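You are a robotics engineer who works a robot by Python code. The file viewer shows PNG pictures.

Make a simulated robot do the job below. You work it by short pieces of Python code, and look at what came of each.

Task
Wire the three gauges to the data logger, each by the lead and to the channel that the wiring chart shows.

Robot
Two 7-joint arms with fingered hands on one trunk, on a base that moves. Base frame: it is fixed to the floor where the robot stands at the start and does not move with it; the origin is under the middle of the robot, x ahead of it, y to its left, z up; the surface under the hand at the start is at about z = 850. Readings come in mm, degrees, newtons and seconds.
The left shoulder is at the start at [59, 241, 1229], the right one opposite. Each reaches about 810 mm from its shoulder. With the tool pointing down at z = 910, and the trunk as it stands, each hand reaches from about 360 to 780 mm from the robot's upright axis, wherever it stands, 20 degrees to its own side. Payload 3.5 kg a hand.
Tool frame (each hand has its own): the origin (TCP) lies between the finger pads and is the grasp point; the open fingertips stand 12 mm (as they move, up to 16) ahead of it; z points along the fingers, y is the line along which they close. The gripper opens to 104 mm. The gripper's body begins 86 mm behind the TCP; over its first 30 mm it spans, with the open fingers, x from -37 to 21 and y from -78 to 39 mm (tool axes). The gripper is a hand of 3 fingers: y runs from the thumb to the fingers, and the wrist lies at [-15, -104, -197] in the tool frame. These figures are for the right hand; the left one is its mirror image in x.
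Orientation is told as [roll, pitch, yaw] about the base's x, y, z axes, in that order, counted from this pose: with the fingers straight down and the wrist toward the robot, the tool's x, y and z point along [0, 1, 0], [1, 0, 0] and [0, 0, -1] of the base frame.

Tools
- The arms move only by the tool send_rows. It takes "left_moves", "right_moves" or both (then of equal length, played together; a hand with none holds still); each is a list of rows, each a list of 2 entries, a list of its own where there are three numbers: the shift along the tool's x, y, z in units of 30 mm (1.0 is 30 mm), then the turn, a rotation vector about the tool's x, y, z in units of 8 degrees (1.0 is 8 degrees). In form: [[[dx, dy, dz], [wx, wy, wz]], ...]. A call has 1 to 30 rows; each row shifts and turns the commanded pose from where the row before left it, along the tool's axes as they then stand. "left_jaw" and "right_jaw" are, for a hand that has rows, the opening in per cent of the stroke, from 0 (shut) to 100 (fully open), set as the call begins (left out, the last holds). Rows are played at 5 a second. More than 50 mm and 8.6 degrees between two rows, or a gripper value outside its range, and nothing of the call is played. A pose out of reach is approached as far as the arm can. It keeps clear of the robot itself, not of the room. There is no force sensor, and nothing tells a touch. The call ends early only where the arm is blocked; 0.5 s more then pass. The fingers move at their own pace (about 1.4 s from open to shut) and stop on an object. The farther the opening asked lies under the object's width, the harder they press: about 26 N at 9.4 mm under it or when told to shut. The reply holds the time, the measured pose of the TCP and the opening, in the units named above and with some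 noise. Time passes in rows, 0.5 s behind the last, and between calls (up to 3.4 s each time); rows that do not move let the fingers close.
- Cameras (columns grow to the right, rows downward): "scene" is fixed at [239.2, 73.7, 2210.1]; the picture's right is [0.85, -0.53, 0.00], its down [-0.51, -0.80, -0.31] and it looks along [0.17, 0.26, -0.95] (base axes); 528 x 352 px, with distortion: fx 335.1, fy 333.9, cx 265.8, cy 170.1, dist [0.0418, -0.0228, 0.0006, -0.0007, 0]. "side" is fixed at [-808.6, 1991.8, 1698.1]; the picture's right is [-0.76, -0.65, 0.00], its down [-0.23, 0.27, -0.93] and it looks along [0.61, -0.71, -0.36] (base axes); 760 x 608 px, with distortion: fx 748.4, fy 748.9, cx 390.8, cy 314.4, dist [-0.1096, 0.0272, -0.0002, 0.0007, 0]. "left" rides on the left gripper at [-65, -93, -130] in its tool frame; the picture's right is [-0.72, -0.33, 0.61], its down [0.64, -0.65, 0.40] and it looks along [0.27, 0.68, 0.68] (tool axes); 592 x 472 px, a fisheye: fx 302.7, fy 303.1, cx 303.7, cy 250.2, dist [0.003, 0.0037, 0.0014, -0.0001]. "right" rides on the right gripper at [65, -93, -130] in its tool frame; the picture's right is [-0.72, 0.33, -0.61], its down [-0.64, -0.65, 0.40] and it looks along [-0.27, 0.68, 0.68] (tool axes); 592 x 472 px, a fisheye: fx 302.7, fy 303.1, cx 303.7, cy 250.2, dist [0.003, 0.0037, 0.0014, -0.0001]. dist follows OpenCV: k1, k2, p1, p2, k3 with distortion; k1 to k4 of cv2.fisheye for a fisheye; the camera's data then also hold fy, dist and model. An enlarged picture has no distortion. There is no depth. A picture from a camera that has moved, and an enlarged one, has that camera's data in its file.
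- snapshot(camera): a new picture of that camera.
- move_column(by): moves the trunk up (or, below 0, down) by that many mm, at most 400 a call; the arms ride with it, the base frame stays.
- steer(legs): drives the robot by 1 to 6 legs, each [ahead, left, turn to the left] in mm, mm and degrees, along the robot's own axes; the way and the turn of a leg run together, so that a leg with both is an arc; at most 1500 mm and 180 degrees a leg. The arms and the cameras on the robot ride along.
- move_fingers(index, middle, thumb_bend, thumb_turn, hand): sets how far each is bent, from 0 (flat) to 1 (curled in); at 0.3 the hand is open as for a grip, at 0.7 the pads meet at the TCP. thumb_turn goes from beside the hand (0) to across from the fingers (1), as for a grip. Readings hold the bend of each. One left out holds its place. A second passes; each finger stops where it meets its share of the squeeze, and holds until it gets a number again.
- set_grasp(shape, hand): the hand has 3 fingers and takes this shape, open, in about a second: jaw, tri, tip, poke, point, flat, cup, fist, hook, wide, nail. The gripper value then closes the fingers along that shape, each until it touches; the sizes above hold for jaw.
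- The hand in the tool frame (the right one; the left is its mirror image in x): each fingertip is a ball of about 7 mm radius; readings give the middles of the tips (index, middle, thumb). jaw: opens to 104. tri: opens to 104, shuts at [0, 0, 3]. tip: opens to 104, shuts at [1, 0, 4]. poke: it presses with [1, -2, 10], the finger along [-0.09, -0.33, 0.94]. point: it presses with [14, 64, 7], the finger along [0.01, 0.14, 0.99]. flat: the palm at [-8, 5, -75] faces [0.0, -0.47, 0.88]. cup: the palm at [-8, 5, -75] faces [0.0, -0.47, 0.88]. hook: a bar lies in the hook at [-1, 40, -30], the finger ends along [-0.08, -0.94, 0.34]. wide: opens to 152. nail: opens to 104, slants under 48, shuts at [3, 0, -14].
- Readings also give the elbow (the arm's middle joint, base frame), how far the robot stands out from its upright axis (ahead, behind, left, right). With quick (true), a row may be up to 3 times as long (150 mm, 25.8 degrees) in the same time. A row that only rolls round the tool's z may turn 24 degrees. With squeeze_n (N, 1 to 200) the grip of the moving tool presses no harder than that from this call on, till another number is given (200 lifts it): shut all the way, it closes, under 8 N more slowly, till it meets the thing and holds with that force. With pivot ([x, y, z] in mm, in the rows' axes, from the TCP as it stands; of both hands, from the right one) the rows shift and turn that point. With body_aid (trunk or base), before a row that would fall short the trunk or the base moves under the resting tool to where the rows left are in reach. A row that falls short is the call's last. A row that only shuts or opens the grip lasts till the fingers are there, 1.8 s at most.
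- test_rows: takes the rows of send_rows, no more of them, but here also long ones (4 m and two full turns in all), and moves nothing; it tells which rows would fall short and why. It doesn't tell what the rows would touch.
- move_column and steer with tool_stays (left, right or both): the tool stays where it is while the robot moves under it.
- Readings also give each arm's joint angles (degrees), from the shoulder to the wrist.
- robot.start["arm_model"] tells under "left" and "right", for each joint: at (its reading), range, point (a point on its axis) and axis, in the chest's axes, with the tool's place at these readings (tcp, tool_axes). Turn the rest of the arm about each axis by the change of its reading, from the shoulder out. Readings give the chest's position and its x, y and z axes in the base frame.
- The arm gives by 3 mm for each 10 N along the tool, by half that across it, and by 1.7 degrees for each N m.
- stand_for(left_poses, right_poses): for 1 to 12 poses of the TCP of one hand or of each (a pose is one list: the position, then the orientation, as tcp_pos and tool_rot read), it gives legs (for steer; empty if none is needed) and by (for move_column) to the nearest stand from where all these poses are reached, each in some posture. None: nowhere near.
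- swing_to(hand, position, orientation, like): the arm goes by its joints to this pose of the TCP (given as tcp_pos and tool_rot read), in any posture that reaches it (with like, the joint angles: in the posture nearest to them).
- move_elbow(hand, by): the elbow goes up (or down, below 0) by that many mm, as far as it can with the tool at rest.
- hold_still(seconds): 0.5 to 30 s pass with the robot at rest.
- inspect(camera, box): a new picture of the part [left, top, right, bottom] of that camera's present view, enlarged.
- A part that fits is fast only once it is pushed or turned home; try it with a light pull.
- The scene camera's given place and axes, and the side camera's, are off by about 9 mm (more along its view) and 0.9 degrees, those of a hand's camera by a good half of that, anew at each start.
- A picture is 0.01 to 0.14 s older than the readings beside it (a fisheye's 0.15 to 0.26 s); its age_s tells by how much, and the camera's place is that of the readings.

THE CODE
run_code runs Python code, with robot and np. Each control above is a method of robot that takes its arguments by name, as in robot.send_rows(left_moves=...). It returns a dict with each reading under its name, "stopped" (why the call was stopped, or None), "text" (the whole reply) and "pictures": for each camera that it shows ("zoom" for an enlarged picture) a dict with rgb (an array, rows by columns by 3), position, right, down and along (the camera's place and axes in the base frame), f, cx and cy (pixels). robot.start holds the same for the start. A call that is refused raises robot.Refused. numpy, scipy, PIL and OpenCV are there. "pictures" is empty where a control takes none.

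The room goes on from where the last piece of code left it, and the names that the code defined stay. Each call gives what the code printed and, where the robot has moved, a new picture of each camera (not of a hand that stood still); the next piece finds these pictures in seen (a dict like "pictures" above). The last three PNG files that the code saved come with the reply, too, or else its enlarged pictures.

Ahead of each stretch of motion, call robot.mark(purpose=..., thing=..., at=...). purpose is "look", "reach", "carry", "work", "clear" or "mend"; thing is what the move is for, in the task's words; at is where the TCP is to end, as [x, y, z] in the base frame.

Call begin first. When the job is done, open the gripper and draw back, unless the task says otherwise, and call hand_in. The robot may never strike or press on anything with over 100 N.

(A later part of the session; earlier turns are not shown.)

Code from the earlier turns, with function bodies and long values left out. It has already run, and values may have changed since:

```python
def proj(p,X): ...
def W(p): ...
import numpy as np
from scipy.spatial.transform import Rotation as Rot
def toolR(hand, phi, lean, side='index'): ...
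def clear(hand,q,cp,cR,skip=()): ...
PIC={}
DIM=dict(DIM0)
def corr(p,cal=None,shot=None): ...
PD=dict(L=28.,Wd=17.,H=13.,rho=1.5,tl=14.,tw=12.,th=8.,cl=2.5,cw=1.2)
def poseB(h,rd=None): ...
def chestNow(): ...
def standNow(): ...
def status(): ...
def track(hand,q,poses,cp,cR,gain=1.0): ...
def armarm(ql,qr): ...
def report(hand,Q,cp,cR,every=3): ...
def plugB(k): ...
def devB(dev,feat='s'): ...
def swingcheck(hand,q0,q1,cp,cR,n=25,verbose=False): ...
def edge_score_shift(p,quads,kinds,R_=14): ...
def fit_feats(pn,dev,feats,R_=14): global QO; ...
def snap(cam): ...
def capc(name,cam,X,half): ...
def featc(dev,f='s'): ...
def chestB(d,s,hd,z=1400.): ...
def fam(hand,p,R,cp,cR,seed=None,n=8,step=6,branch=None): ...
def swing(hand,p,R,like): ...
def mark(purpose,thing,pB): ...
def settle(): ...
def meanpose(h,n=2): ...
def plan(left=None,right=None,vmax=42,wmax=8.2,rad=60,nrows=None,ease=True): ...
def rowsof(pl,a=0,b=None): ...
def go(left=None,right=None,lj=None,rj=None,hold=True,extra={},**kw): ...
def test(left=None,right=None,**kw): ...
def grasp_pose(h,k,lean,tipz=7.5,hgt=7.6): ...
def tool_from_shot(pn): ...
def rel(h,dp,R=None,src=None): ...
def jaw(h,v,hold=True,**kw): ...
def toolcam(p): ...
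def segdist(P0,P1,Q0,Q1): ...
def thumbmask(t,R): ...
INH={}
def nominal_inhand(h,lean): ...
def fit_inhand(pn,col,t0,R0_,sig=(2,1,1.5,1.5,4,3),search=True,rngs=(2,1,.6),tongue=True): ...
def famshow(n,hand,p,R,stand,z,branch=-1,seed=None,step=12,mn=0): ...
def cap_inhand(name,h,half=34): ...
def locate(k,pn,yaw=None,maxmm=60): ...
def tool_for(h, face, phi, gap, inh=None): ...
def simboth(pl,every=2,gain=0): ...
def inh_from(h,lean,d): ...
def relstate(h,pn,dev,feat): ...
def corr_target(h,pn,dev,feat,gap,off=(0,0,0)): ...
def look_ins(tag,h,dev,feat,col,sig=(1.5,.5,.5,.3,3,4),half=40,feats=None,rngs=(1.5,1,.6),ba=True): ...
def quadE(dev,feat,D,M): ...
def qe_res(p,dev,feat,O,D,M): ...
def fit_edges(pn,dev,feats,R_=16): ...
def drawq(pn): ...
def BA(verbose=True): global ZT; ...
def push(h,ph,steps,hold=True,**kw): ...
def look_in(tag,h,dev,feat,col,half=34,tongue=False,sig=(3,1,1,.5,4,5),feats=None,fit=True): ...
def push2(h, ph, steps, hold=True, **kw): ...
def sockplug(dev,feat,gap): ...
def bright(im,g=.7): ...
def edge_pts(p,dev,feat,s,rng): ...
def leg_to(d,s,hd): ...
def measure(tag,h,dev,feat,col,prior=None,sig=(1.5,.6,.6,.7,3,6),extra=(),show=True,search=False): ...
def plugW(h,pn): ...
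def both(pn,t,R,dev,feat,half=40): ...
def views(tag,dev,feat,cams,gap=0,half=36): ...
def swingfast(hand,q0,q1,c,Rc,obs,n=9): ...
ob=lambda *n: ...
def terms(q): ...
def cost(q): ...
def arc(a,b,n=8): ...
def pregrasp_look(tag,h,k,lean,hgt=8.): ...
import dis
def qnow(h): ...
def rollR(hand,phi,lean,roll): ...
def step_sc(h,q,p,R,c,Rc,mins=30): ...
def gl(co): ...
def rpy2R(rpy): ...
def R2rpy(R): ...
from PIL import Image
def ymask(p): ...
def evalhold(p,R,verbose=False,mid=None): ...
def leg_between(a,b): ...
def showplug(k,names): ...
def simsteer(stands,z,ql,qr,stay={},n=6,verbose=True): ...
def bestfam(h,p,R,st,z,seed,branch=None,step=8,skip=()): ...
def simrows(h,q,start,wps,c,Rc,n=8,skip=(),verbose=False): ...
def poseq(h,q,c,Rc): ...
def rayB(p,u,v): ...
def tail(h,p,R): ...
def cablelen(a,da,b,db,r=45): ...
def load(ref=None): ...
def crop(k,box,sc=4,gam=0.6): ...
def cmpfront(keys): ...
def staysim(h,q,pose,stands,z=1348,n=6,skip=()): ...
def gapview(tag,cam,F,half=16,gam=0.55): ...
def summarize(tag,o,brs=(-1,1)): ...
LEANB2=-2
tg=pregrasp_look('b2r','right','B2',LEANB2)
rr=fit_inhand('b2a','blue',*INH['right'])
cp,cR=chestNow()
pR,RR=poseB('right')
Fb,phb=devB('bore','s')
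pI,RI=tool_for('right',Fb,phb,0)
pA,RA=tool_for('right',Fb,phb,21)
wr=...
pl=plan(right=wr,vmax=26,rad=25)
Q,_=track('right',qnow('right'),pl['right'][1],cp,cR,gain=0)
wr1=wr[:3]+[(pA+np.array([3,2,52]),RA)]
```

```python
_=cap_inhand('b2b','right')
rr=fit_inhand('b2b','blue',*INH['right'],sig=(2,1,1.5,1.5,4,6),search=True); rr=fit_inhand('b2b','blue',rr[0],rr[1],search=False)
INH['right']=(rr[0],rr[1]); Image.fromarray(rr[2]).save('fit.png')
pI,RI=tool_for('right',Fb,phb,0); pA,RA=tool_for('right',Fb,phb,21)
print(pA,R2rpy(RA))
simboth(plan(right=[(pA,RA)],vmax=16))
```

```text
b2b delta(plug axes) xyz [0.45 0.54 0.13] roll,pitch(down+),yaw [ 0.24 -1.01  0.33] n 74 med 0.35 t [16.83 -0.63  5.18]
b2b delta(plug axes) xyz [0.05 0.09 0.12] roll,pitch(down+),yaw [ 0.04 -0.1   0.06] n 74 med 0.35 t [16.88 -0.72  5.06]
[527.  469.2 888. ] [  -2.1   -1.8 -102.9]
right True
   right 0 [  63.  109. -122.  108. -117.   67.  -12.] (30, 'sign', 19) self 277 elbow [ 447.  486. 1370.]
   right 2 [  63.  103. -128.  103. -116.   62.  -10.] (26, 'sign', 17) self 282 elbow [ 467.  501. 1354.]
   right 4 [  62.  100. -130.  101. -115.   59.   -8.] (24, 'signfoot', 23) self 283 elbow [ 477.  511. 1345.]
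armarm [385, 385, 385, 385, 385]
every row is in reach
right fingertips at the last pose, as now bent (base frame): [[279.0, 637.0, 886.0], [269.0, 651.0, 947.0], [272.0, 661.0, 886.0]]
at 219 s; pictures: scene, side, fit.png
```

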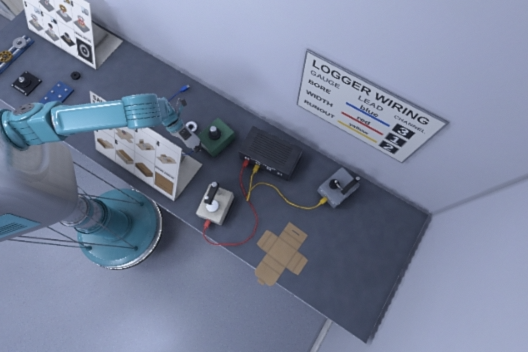

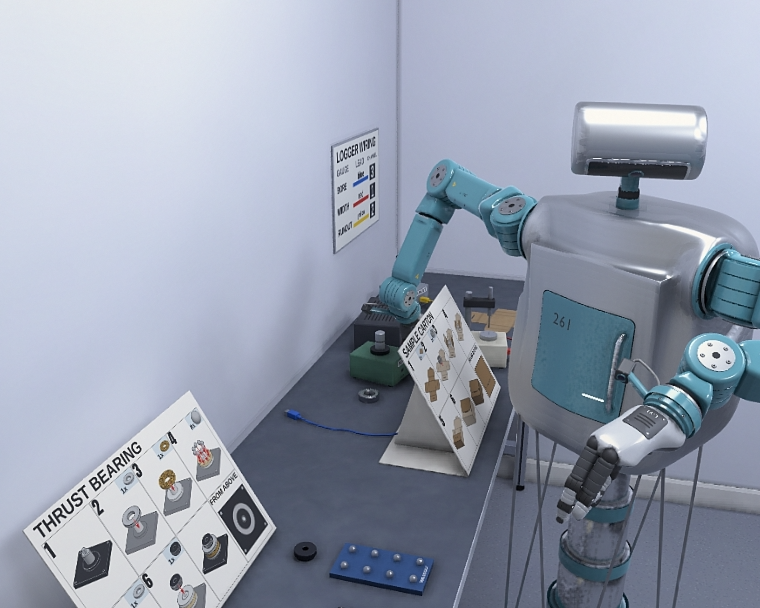

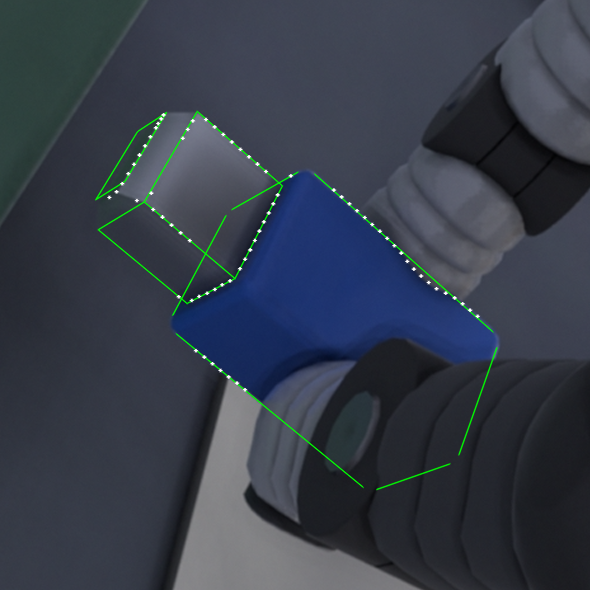

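```python
go(right=[(pA+np.array([0,0,-1.0]),RA)],vmax=16)
status(); ref=load(); print(ref)
views('b21v','bore','s',['scene','side','right'],gap=21)
```

```text
t 220.6 stopped None stand [ 50.6 845.5  51.7] chest [-312.7, 799.4, 1347.6] tilt 0.5
left [ 112.9 1464.3 1222.5] [-16.7 -25.   66. ] w 29.7 q [ 106.   79. -106.  123.   34.  -47.   85.] elbow [-292.6 1263.4 1362.8] clear (456, 'bench', 23) tips [[0.4, 21.4, 3.7], [9.0, -4.3, -47.8], [0.5, -22.4, 2.7]]
right [526.  468.3 888.8] [  -1.8   -1.9 -102.8] w 11.2 q [  57.   99. -126.  101. -115.   58.   -7.] elbow [ 478.2  513.7 1348. ] clear (24, 'signfoot', 23) tips [[1.0, 11.5, 3.0], [-8.0, -3.5, -59.2], [0.0, -13.8, 1.9]]
[-41.7   0. ]
at 221 s; pictures: scene, right, side, a.png
```

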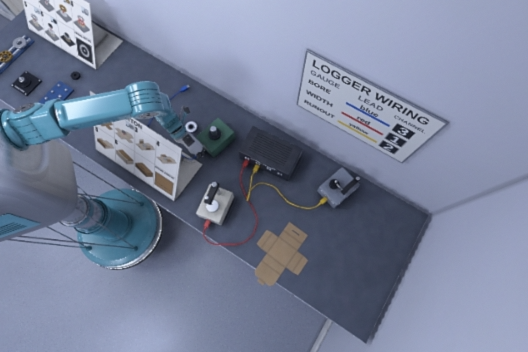

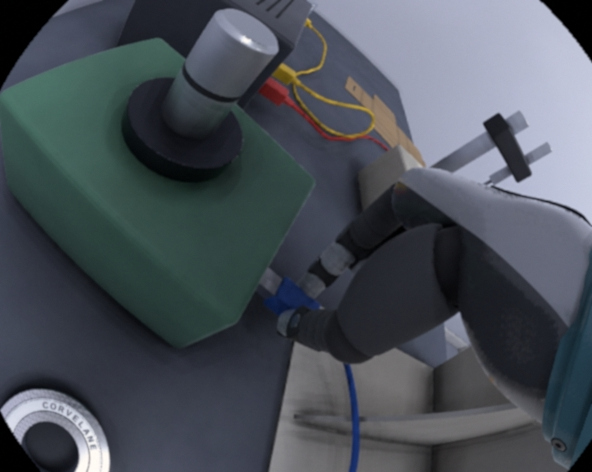

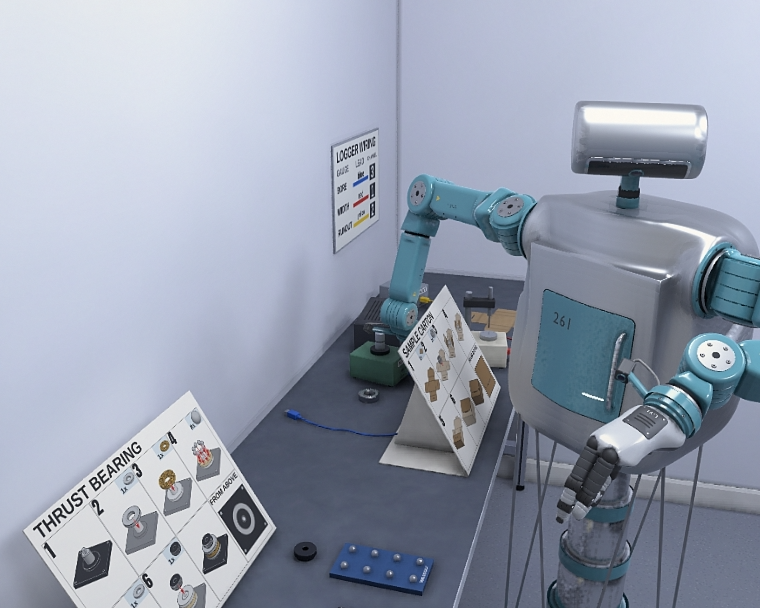

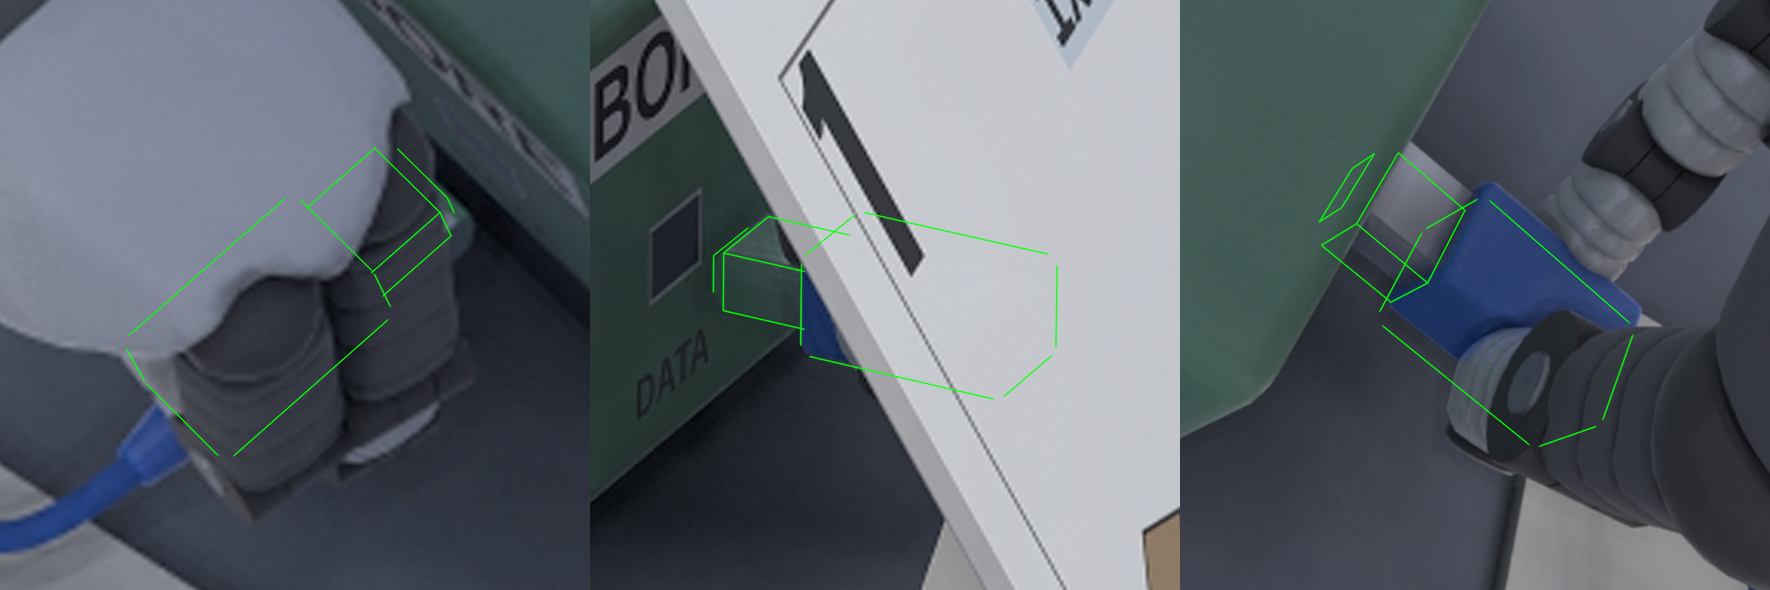

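```python
import cv2
def sockframe(dev,feat):
    F,ph=devB(dev,feat); a=np.radians(ph)
    return np.array(F),np.array([np.cos(a),np.sin(a),0]),np.array([-np.sin(a),np.cos(a),0]),np.array([0,0,1.])
def overlay(name,dev,feat,lines,center,halfmm,size=880,gam=0.6):
    p=corr(PIC[name]); F,ex,ey,ez=sockframe(dev,feat)
    P=lambda v: np.ravel(proj(p,W(F+ex*v[0]+ey*v[1]+ez*v[2])))[:2]
    c=P(center); sc_=p['f']/np.dot(W(F)-p['position'],p['along']); h=halfmm*sc_; k=size/(2*h)
    M=np.array([[k,0,size/2-k*c[0]],[0,k,size/2-k*c[1]]])
    im=cv2.warpAffine(((PIC[name]['rgb']/255.)**gam*255).astype(np.uint8),M,(size,size),flags=cv2.INTER_CUBIC)
    for L,col in lines:
        pts=np.array([M@np.r_[P(v),1] for v in L]); cv2.polylines(im,[np.round(pts*16).astype(np.int32)],False,col,1,cv2.LINE_AA,4)
    return im
print(PD, DIM)
G=(0,255,0); Rr=(255,0,0)
def pluglines(gap,dy=0,dz=0):
    x0=-gap; tw,th,tl=6,3.9,13.3
    L=[([(-80,dy,dz),(0,dy,dz)],Rr)]
    for sy in (-1,1):
        for sz in (-1,1): L.append(([(x0,dy+sy*tw,dz+sz*th),(x0+tl-2.5,dy+sy*tw,dz+sz*th)],G))
    L.append(([(x0+tl-2.5,dy+a*tw,dz+b*th) for a,b in ((1,1),(1,-1),(-1,-1),(-1,1),(1,1))],G))
    return L
capc('b21s2','scene',W(Fb+np.array([-22,5,0])),45)
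dq=drawq
im1=overlay('b21s2','bore','s',pluglines(21),(-5,0,0),20)
im2=overlay('b21s2','bore','s',pluglines(21),(-55,0,0),20)
Image.fromarray(np.hstack([im1,im2])).save('ov.png')
```

```text
{'L': np.float64(27.819661094569035), 'Wd': np.float64(15.900953892123537), 'H': np.float64(13.700537140735952), 'rho': np.float64(1.37899840190481), 'tl': np.float64(13.247230504097015), 'tw': np.float64(11.917957698507008), 'th': np.float64(7.749848533533168), 'cl': np.float64(2.100229884900638), 'cw': np.float64(1.400059086903259)} {'pitch': np.float64(50.046383788323276), 'sw': np.float64(12.917287510944991), 'sh': np.float64(8.817770659006463), 'lw': np.float64(18.104606937867803), 'lh': np.float64(19.095332374671532), 'lz': np.float64(24.269543015115747), 'runw': np.float64(72.14670206331793), 'borew': np.float64(49.06016667307152), 'widthw': np.float64(60.10224036671592), 'gh': np.float64(15.027067843163815), 'gz': np.float64(25.19368069266862), 'rw': np.float64(13.708533394096637), 'rh': np.float64(9.548289722886215)}
at 221 s; pictures: ov.png
```

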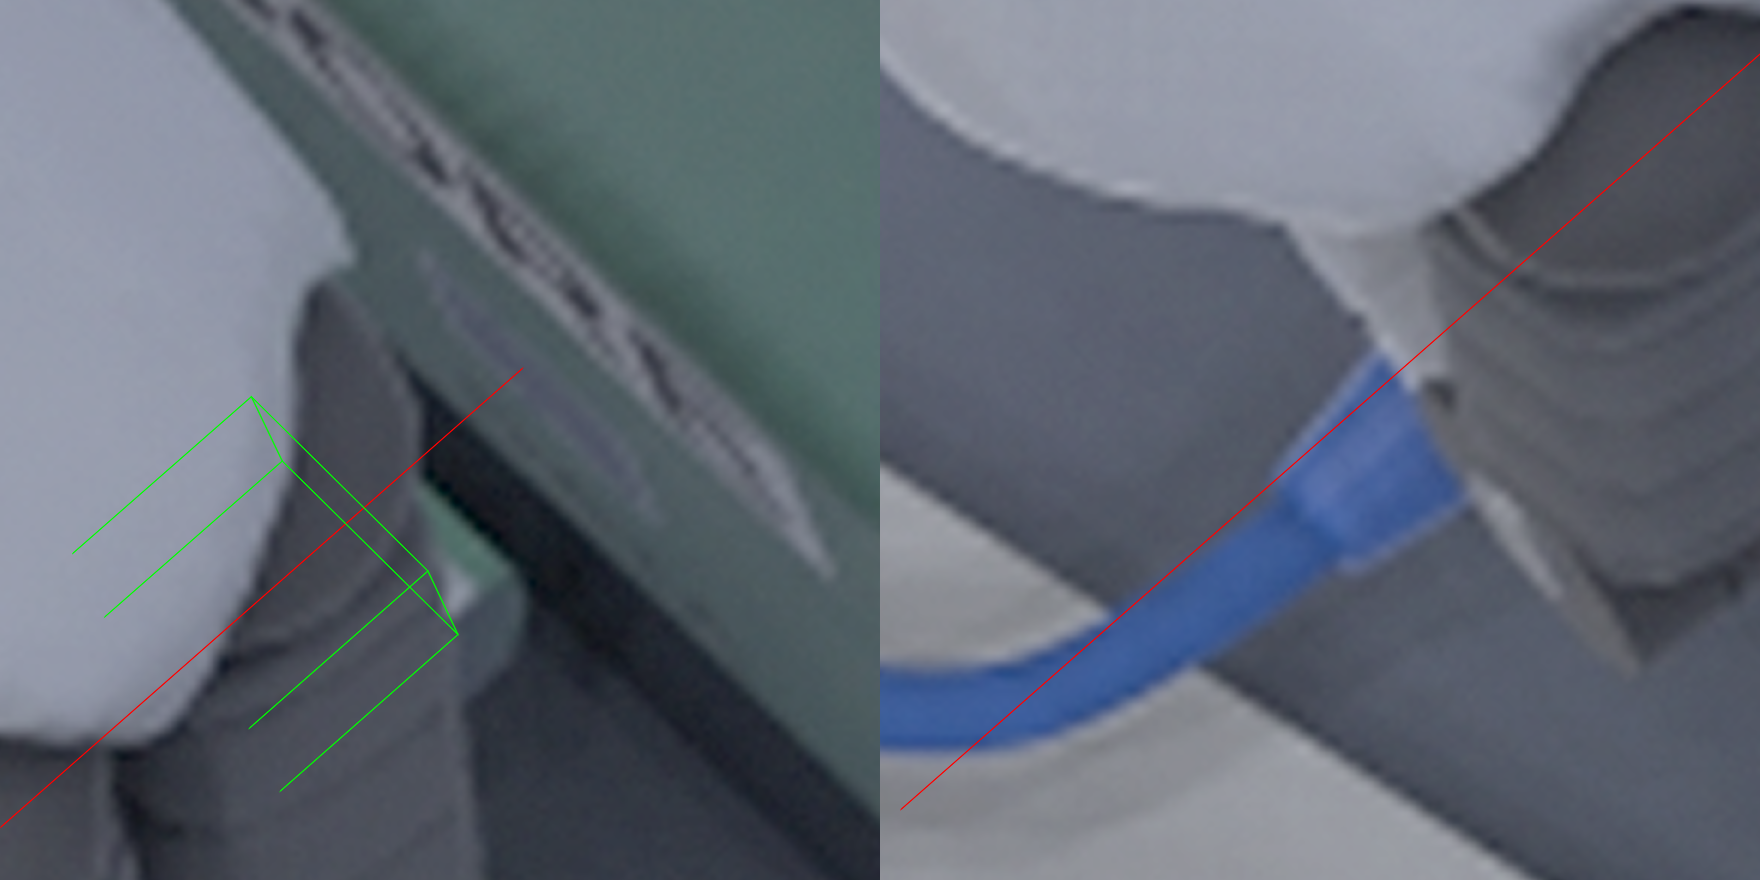

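```python
mark('work','blue lead into BORE',pI)
push2('right',phb,[(2.5,0.8,0.2,0),(2.5,0.5,0.2,0),(2.2,0,0,0),(2,0,0,0),(2,0,0,0)])
print(load(ref)); status()
views('b22v','bore','s',['scene','side','right'],gap=9.5)
```

```text
moved [9.6 1.5 1. ] tips [[2.0, 10.5, 3.8], [-8.0, -3.5, -59.2], [0.0, -13.0, 2.2]] w 11.3 chest [-312.9, 799.3, 1347.6]
[ 0.  -0.2]
t 222.5 stopped None stand [ 50.6 845.5  51.7] chest [-312.9, 799.3, 1347.6] tilt 0.5
left [ 112.6 1464.4 1222.4] [-16.7 -25.   66. ] w 29.7 q [ 106.   79. -106.  123.   34.  -47.   85.] elbow [-292.6 1263.4 1362.8] clear (456, 'bench', 23) tips [[0.4, 21.4, 3.7], [9.0, -4.3, -47.8], [0.5, -22.4, 2.7]]
right [535.8 467.6 889.7] [  -1.8   -1.9 -102.8] w 11.3 q [  57.   98. -126.   99. -113.   58.   -9.] elbow [ 482.6  516.  1349.1] clear (30, 'signfoot', 23) tips [[2.0, 10.5, 3.8], [-8.0, -3.5, -59.2], [0.0, -13.0, 2.2]]
at 222 s; pictures: scene, right, side, a.png
```

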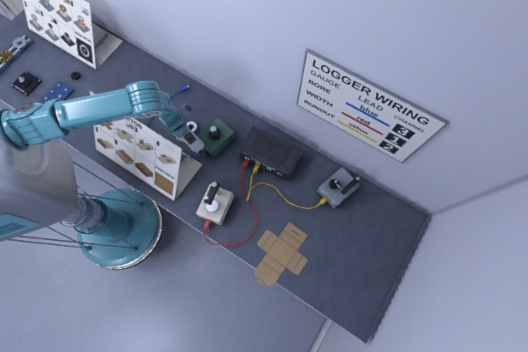

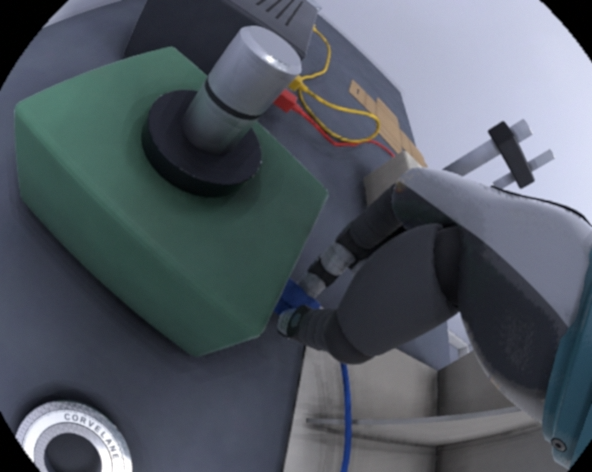

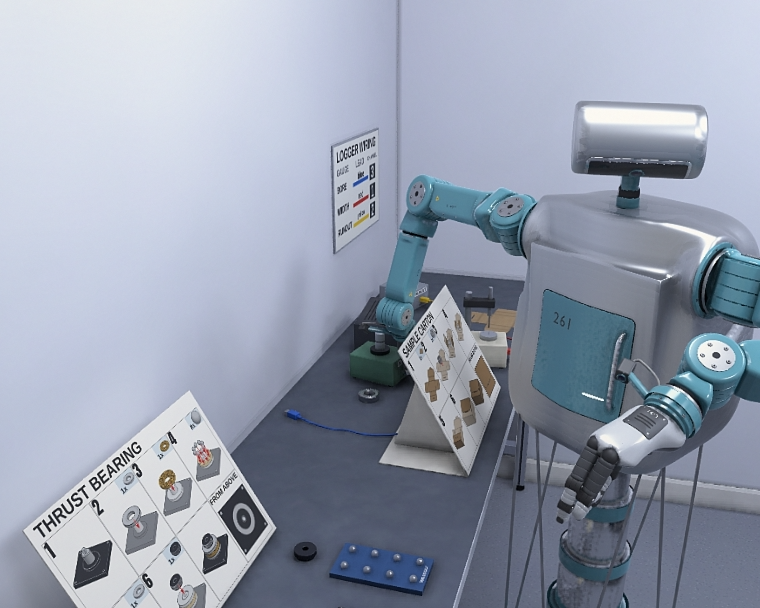

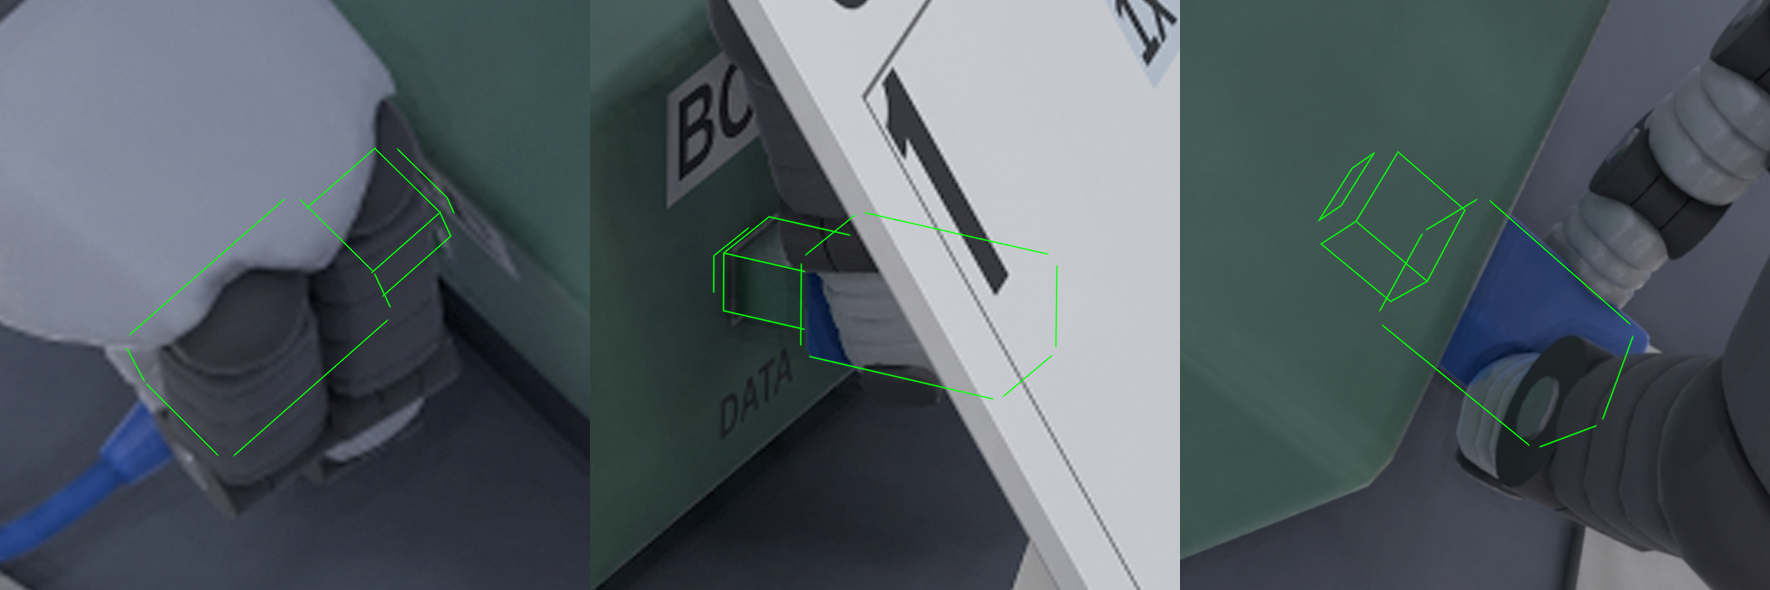

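```python
push2('right',phb,[(2.5,0,0,0),(2.5,0,-0.1,0),(2.5,0.2,-0.1,-0.2),(2.5,0.3,-0.1,-0.3),(2.5,0.3,0,-0.4),(2,0.4,0,-0.4),(2,0.3,0,-0.4),(2,0.3,0,-0.4),(2,0.3,0,-0.4)])
print(load(ref)); status()
views('b23v','bore','s',['scene','side','right'],gap=0)
```

```text
moved [15.2 -1.6 -1.2] tips [[1.1, 12.5, 4.1], [-8.0, -3.5, -59.2], [-6.9, -11.7, 0.6]] w 10.3 chest [-313.2, 799.0, 1349.1]
[ 0.9 -1.2]
t 225.2 stopped None stand [ 50.6 845.5  51.7] chest [-313.2, 799.0, 1349.1] tilt 0.5
left [ 111.1 1465.1 1222.9] [-16.8 -25.1  66. ] w 29.7 q [ 106.   79. -106.  123.   34.  -47.   85.] elbow [-292.6 1263.4 1362.8] clear (457, 'bench', 23) tips [[0.4, 21.4, 3.7], [9.0, -4.3, -47.8], [0.5, -22.4, 2.7]]
right [550.7 462.6 889.4] [  -2.3   -2.3 -105.9] w 10.3 q [  57.   97. -125.   94. -107.   58.  -14.] elbow [ 484.5  523.5 1341.4] clear (31, 'bore', 23) tips [[1.1, 12.5, 4.1], [-8.0, -3.5, -59.2], [-6.9, -11.7, 0.6]]
at 225 s; pictures: scene, right, side, a.png
```

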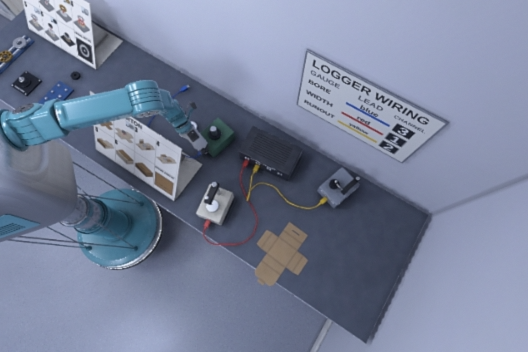

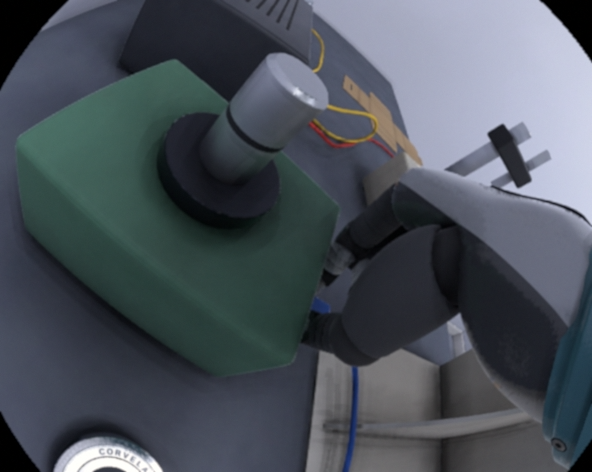

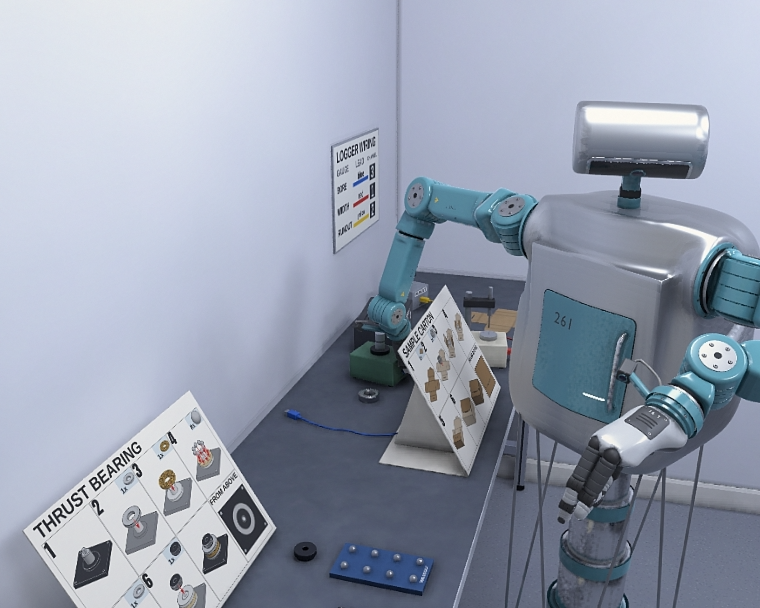

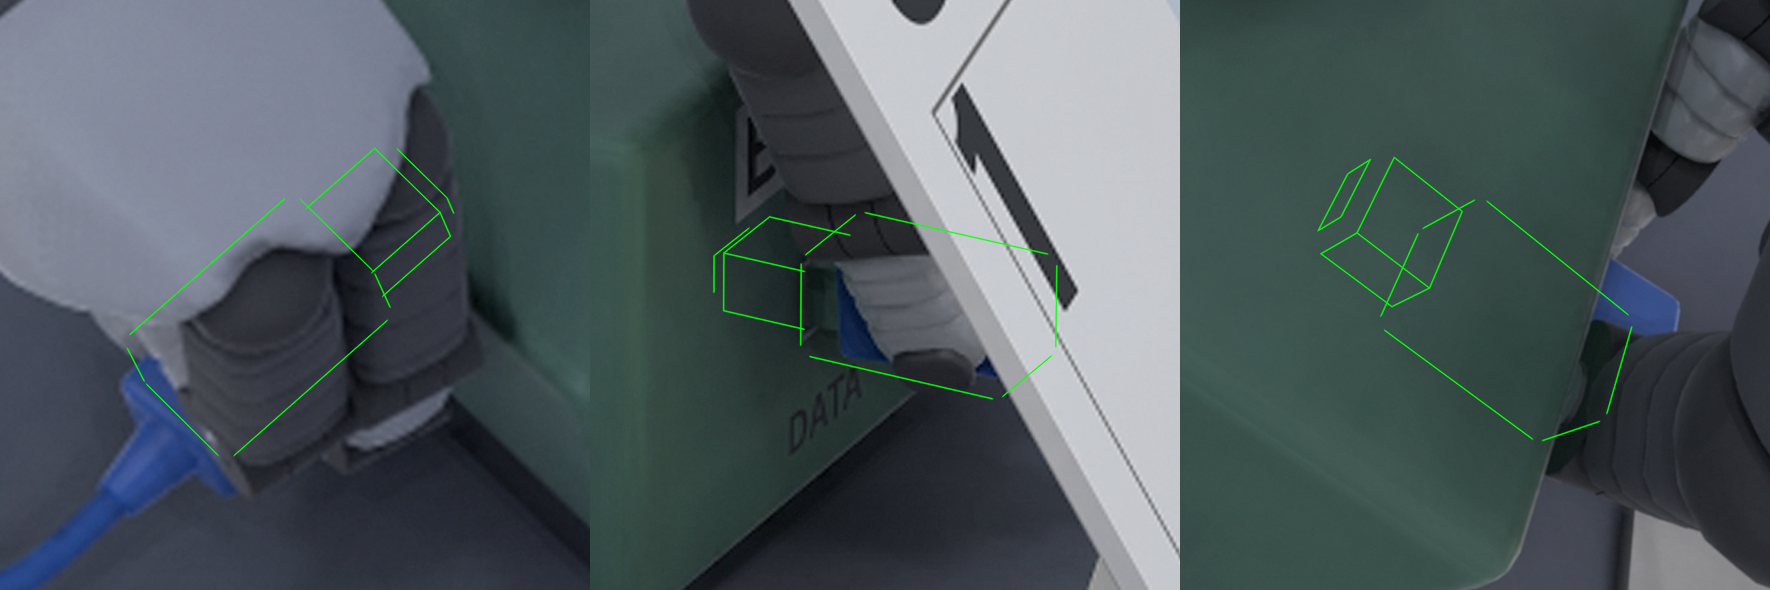

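```python
cp,cR=chestNow(); pR,RR=poseB('right')
F_,ex,ey,ez=sockframe('bore','s')
for back in (0,8):
  for pit,yw in ((0,0),(-4,-3),(-7,-3),(-4,0)):
    Rn=Rot.from_rotvec(np.radians(yw)*ez).as_matrix()@Rot.from_rotvec(np.radians(pit)*ey).as_matrix()@RR
    print(back,pit,yw,np.round(R2rpy(Rn),1),end=' ')
    simrows('right',qnow('right'),(pR,RR),[(pR-ex*back,Rn)],cp,cR,n=2,verbose=True,skip=('bench','bore','signfoot'))
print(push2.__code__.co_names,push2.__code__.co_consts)
dis.dis(push2)
```

```text
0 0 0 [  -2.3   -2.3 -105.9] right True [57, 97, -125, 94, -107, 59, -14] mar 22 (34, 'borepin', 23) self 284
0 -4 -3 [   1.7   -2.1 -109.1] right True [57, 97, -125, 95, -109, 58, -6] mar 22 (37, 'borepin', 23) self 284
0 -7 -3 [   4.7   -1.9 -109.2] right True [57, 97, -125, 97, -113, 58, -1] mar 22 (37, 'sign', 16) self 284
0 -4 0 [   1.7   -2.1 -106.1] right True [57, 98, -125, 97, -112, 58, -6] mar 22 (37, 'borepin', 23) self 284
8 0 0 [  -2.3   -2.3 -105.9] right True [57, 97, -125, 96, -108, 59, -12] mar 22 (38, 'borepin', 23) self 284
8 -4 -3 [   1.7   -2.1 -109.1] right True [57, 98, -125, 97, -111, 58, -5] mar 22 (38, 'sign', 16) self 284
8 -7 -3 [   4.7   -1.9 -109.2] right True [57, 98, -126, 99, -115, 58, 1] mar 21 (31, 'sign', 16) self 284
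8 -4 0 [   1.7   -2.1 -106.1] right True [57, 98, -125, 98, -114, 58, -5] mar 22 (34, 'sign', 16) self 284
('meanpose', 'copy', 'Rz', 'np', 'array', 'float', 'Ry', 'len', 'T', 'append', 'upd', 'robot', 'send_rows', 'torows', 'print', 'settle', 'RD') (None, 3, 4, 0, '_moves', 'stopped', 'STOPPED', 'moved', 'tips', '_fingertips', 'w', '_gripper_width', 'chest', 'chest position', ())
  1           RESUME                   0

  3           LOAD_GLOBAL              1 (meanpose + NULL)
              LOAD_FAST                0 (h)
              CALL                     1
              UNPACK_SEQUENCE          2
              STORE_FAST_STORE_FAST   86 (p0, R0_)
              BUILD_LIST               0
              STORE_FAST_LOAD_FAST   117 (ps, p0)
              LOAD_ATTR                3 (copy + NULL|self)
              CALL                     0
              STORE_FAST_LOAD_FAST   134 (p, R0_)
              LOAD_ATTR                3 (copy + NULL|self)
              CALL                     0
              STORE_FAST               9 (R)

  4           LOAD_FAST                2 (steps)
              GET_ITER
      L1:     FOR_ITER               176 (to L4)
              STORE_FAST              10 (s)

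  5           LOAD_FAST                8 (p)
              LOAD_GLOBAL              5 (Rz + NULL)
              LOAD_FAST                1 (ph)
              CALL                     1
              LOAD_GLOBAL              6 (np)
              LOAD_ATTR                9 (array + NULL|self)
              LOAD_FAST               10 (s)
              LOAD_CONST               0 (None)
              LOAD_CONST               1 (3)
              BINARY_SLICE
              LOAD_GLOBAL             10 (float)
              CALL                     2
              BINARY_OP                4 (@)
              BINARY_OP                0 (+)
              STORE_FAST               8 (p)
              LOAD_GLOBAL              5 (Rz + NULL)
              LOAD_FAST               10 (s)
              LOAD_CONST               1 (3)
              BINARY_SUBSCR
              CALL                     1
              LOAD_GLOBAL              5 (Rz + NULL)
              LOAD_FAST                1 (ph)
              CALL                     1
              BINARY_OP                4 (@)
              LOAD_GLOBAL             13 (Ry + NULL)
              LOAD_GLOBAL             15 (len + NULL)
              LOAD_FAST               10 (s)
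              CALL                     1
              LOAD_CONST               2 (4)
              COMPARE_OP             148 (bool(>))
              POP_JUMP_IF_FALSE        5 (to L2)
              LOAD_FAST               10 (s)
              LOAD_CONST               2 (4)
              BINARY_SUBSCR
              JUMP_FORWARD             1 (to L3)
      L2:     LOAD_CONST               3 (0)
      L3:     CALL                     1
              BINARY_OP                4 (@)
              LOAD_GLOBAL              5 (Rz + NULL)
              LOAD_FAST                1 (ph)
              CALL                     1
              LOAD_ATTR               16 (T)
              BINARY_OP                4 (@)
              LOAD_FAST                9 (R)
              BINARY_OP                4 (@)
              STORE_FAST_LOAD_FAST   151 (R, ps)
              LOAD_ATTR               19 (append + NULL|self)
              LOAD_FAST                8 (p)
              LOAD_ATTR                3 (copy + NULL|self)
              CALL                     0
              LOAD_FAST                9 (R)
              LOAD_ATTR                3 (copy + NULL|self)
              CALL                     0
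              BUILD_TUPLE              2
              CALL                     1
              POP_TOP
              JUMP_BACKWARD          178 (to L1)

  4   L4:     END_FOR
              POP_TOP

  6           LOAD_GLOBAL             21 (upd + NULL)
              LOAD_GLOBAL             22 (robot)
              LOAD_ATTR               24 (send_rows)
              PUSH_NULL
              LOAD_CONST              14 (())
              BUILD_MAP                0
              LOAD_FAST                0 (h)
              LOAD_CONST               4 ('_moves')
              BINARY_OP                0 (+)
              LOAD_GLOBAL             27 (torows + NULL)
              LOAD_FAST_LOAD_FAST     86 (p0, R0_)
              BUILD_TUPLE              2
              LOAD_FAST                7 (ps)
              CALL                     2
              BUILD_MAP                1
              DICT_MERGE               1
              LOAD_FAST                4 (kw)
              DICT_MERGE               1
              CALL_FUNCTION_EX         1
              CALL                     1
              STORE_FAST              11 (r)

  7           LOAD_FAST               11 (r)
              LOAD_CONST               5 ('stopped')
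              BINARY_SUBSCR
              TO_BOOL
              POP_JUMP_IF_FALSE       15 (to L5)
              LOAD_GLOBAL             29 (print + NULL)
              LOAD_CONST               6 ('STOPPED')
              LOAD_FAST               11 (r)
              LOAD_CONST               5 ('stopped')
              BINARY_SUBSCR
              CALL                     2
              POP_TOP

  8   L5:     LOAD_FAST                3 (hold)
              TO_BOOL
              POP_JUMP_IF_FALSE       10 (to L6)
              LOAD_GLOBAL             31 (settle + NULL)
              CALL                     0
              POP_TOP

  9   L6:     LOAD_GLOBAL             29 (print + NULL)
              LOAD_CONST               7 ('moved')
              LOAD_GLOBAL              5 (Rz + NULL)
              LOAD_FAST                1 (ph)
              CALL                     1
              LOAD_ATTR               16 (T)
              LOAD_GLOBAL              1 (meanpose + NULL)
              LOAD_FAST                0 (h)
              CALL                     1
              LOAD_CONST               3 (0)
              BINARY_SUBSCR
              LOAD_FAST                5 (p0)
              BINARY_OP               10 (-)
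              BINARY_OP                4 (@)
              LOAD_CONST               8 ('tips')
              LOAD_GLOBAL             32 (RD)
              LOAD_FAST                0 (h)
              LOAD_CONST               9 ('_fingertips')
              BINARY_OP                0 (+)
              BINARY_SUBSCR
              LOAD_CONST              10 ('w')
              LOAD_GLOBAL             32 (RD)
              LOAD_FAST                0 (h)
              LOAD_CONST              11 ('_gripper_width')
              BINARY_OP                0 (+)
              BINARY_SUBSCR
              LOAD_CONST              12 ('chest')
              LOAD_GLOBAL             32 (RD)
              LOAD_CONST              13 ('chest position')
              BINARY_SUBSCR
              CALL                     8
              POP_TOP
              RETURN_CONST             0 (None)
at 225 s; pictures: none, as the robot has not moved
```

```python
push2('right',phb,[(0,0.4,-0.7,-1.3,-2),(0,0.4,-0.7,-1.3,-2),(0.3,0.3,-0.6,-1.3,-2)])
print(load(ref)); status()
views('b24v','bore','s',['scene','side'],gap=0)
```

```text
moved [ 2.4  1.1 -1.5] tips [[1.1, 12.5, 4.1], [-8.0, -3.5, -59.2], [-5.9, -10.9, 1.1]] w 10.4 chest [-313.2, 800.9, 1349.4]
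[ 0.7 -1. ]
t 226.9 stopped None stand [ 50.6 845.5  51.7] chest [-313.2, 800.9, 1349.4] tilt 0.5
left [ 113.1 1464.9 1223.3] [-16.8 -25.1  66. ] w 29.7 q [ 106.   79. -106.  123.   34.  -47.   85.] elbow [-292.6 1263.4 1362.8] clear (457, 'bench', 23) tips [[0.4, 21.4, 3.7], [9.0, -4.3, -47.8], [0.5, -22.4, 2.7]]
right [552.8 463.3 887.1] [   3.6   -1.6 -109.9] w 10.4 q [  57.   97. -125.   96. -111.   57.   -3.] elbow [ 486.4  520.  1346. ] clear (32, 'bore', 23) tips [[1.1, 12.5, 4.1], [-8.0, -3.5, -59.2], [-5.9, -10.9, 1.1]]
at 227 s; pictures: scene, right, side, a.png
```

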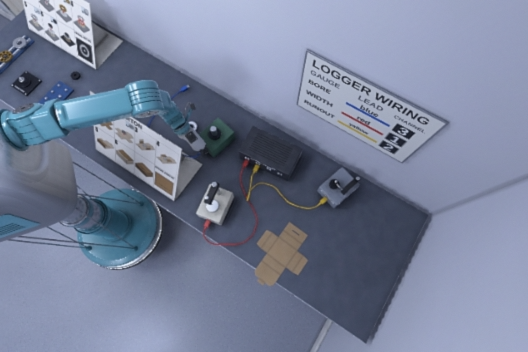

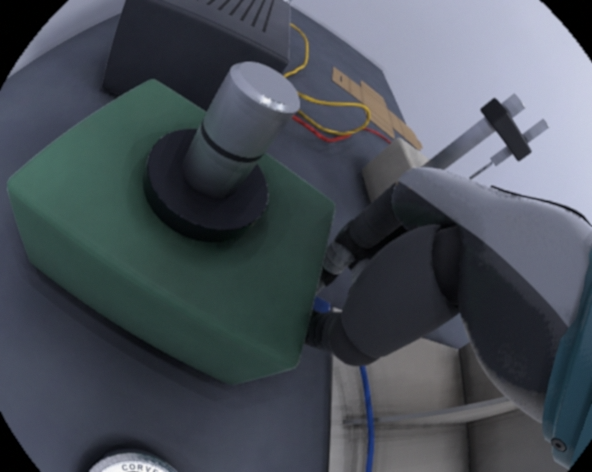

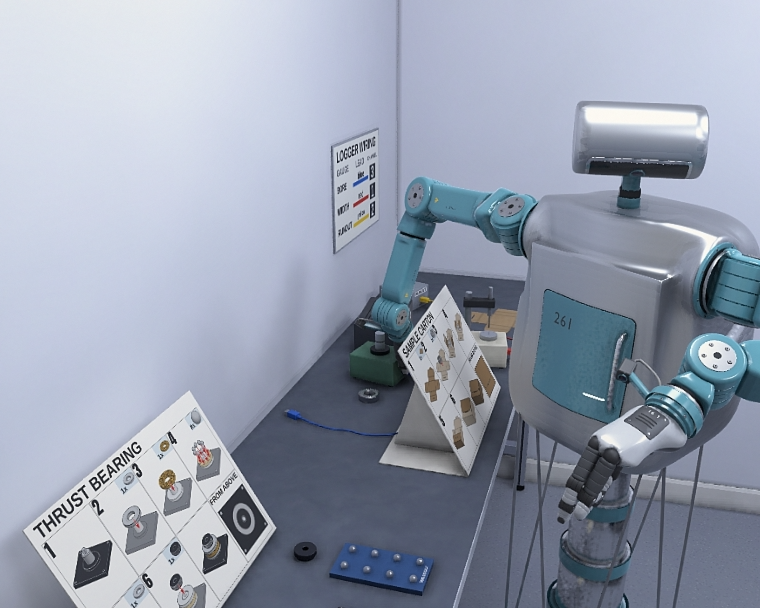

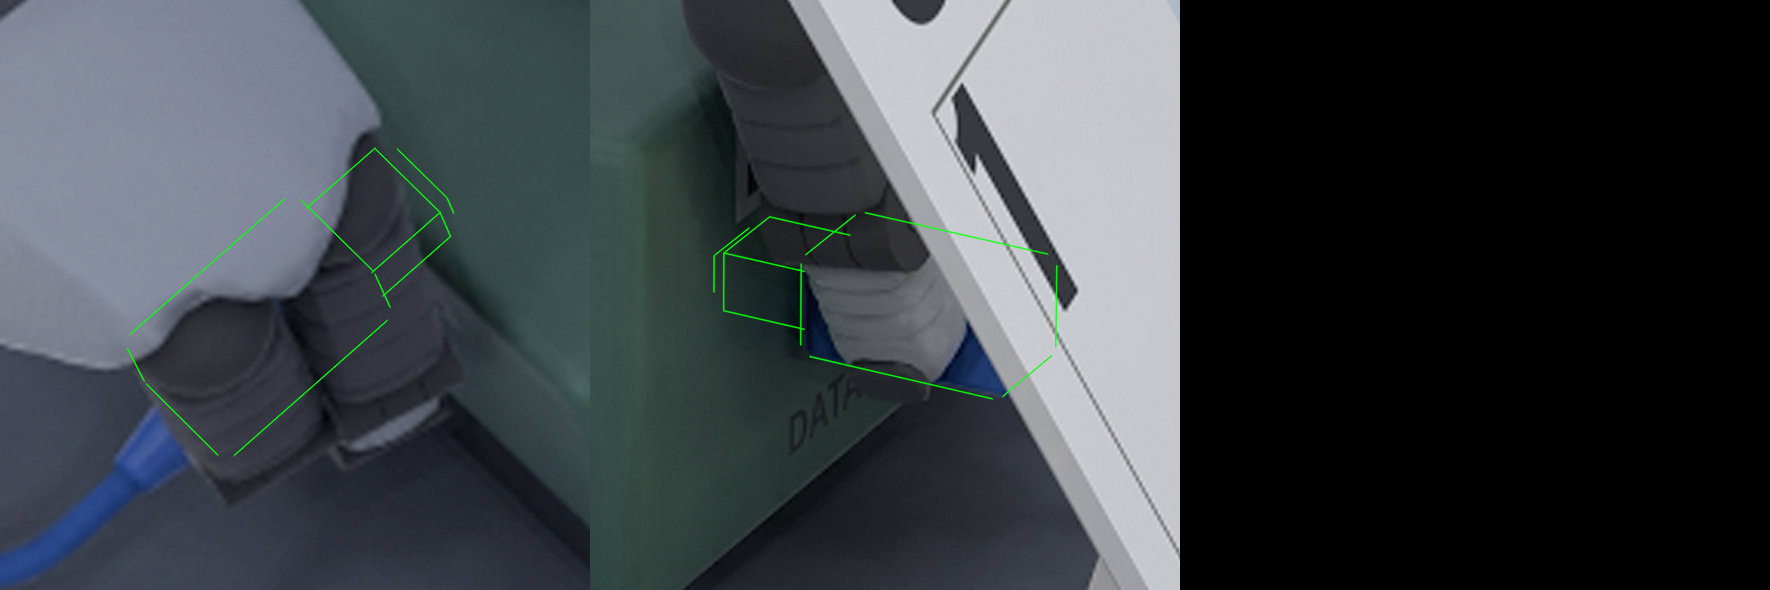

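```python
push2('right',phb,[(1,0.4,-0.2,-0.5,-0.7),(1,0.3,-0.2,-0.5,-0.7),(1,0.2,0,-0.3,-0.6)])
print(load(ref))
views('b25v','bore','s',['scene','side'],gap=0)
def bodylines(gap=0):
    x0=-gap;x1=-gap-27.8;w=7.95;h=6.85
    L=[([(x,a*w,b*h) for a,b in ((1,1),(1,-1),(-1,-1),(-1,1),(1,1))],G) for x in (x0,x1)]
    L+=[([(x0,a*w,b*h),(x1,a*w,b*h)],G) for a in (1,-1) for b in (1,-1)]
    L.append(([(0,a*6.46,b*4.4) for a,b in ((1,1),(1,-1),(-1,-1),(-1,1),(1,1))],Rr))
    return L
Image.fromarray(np.hstack([overlay(k,'bore','s',L_,(0,4,0),14,size=590,gam=0.5) for k,L_ in (('b21vsi',bodylines()[-1:]),('b24vsi',bodylines()[:1]),('b25vsi',bodylines()[:1]))])).save('ov.png')
```

```text
moved [0.7 0.9 0.5] tips [[1.1, 12.5, 4.1], [-8.0, -3.5, -59.2], [-5.9, -10.9, 1.1]] w 10.4 chest [-314.2, 799.7, 1349.0]
[ 0.9 -1.5]
at 228 s; pictures: scene, side, a.png, ov.png
```

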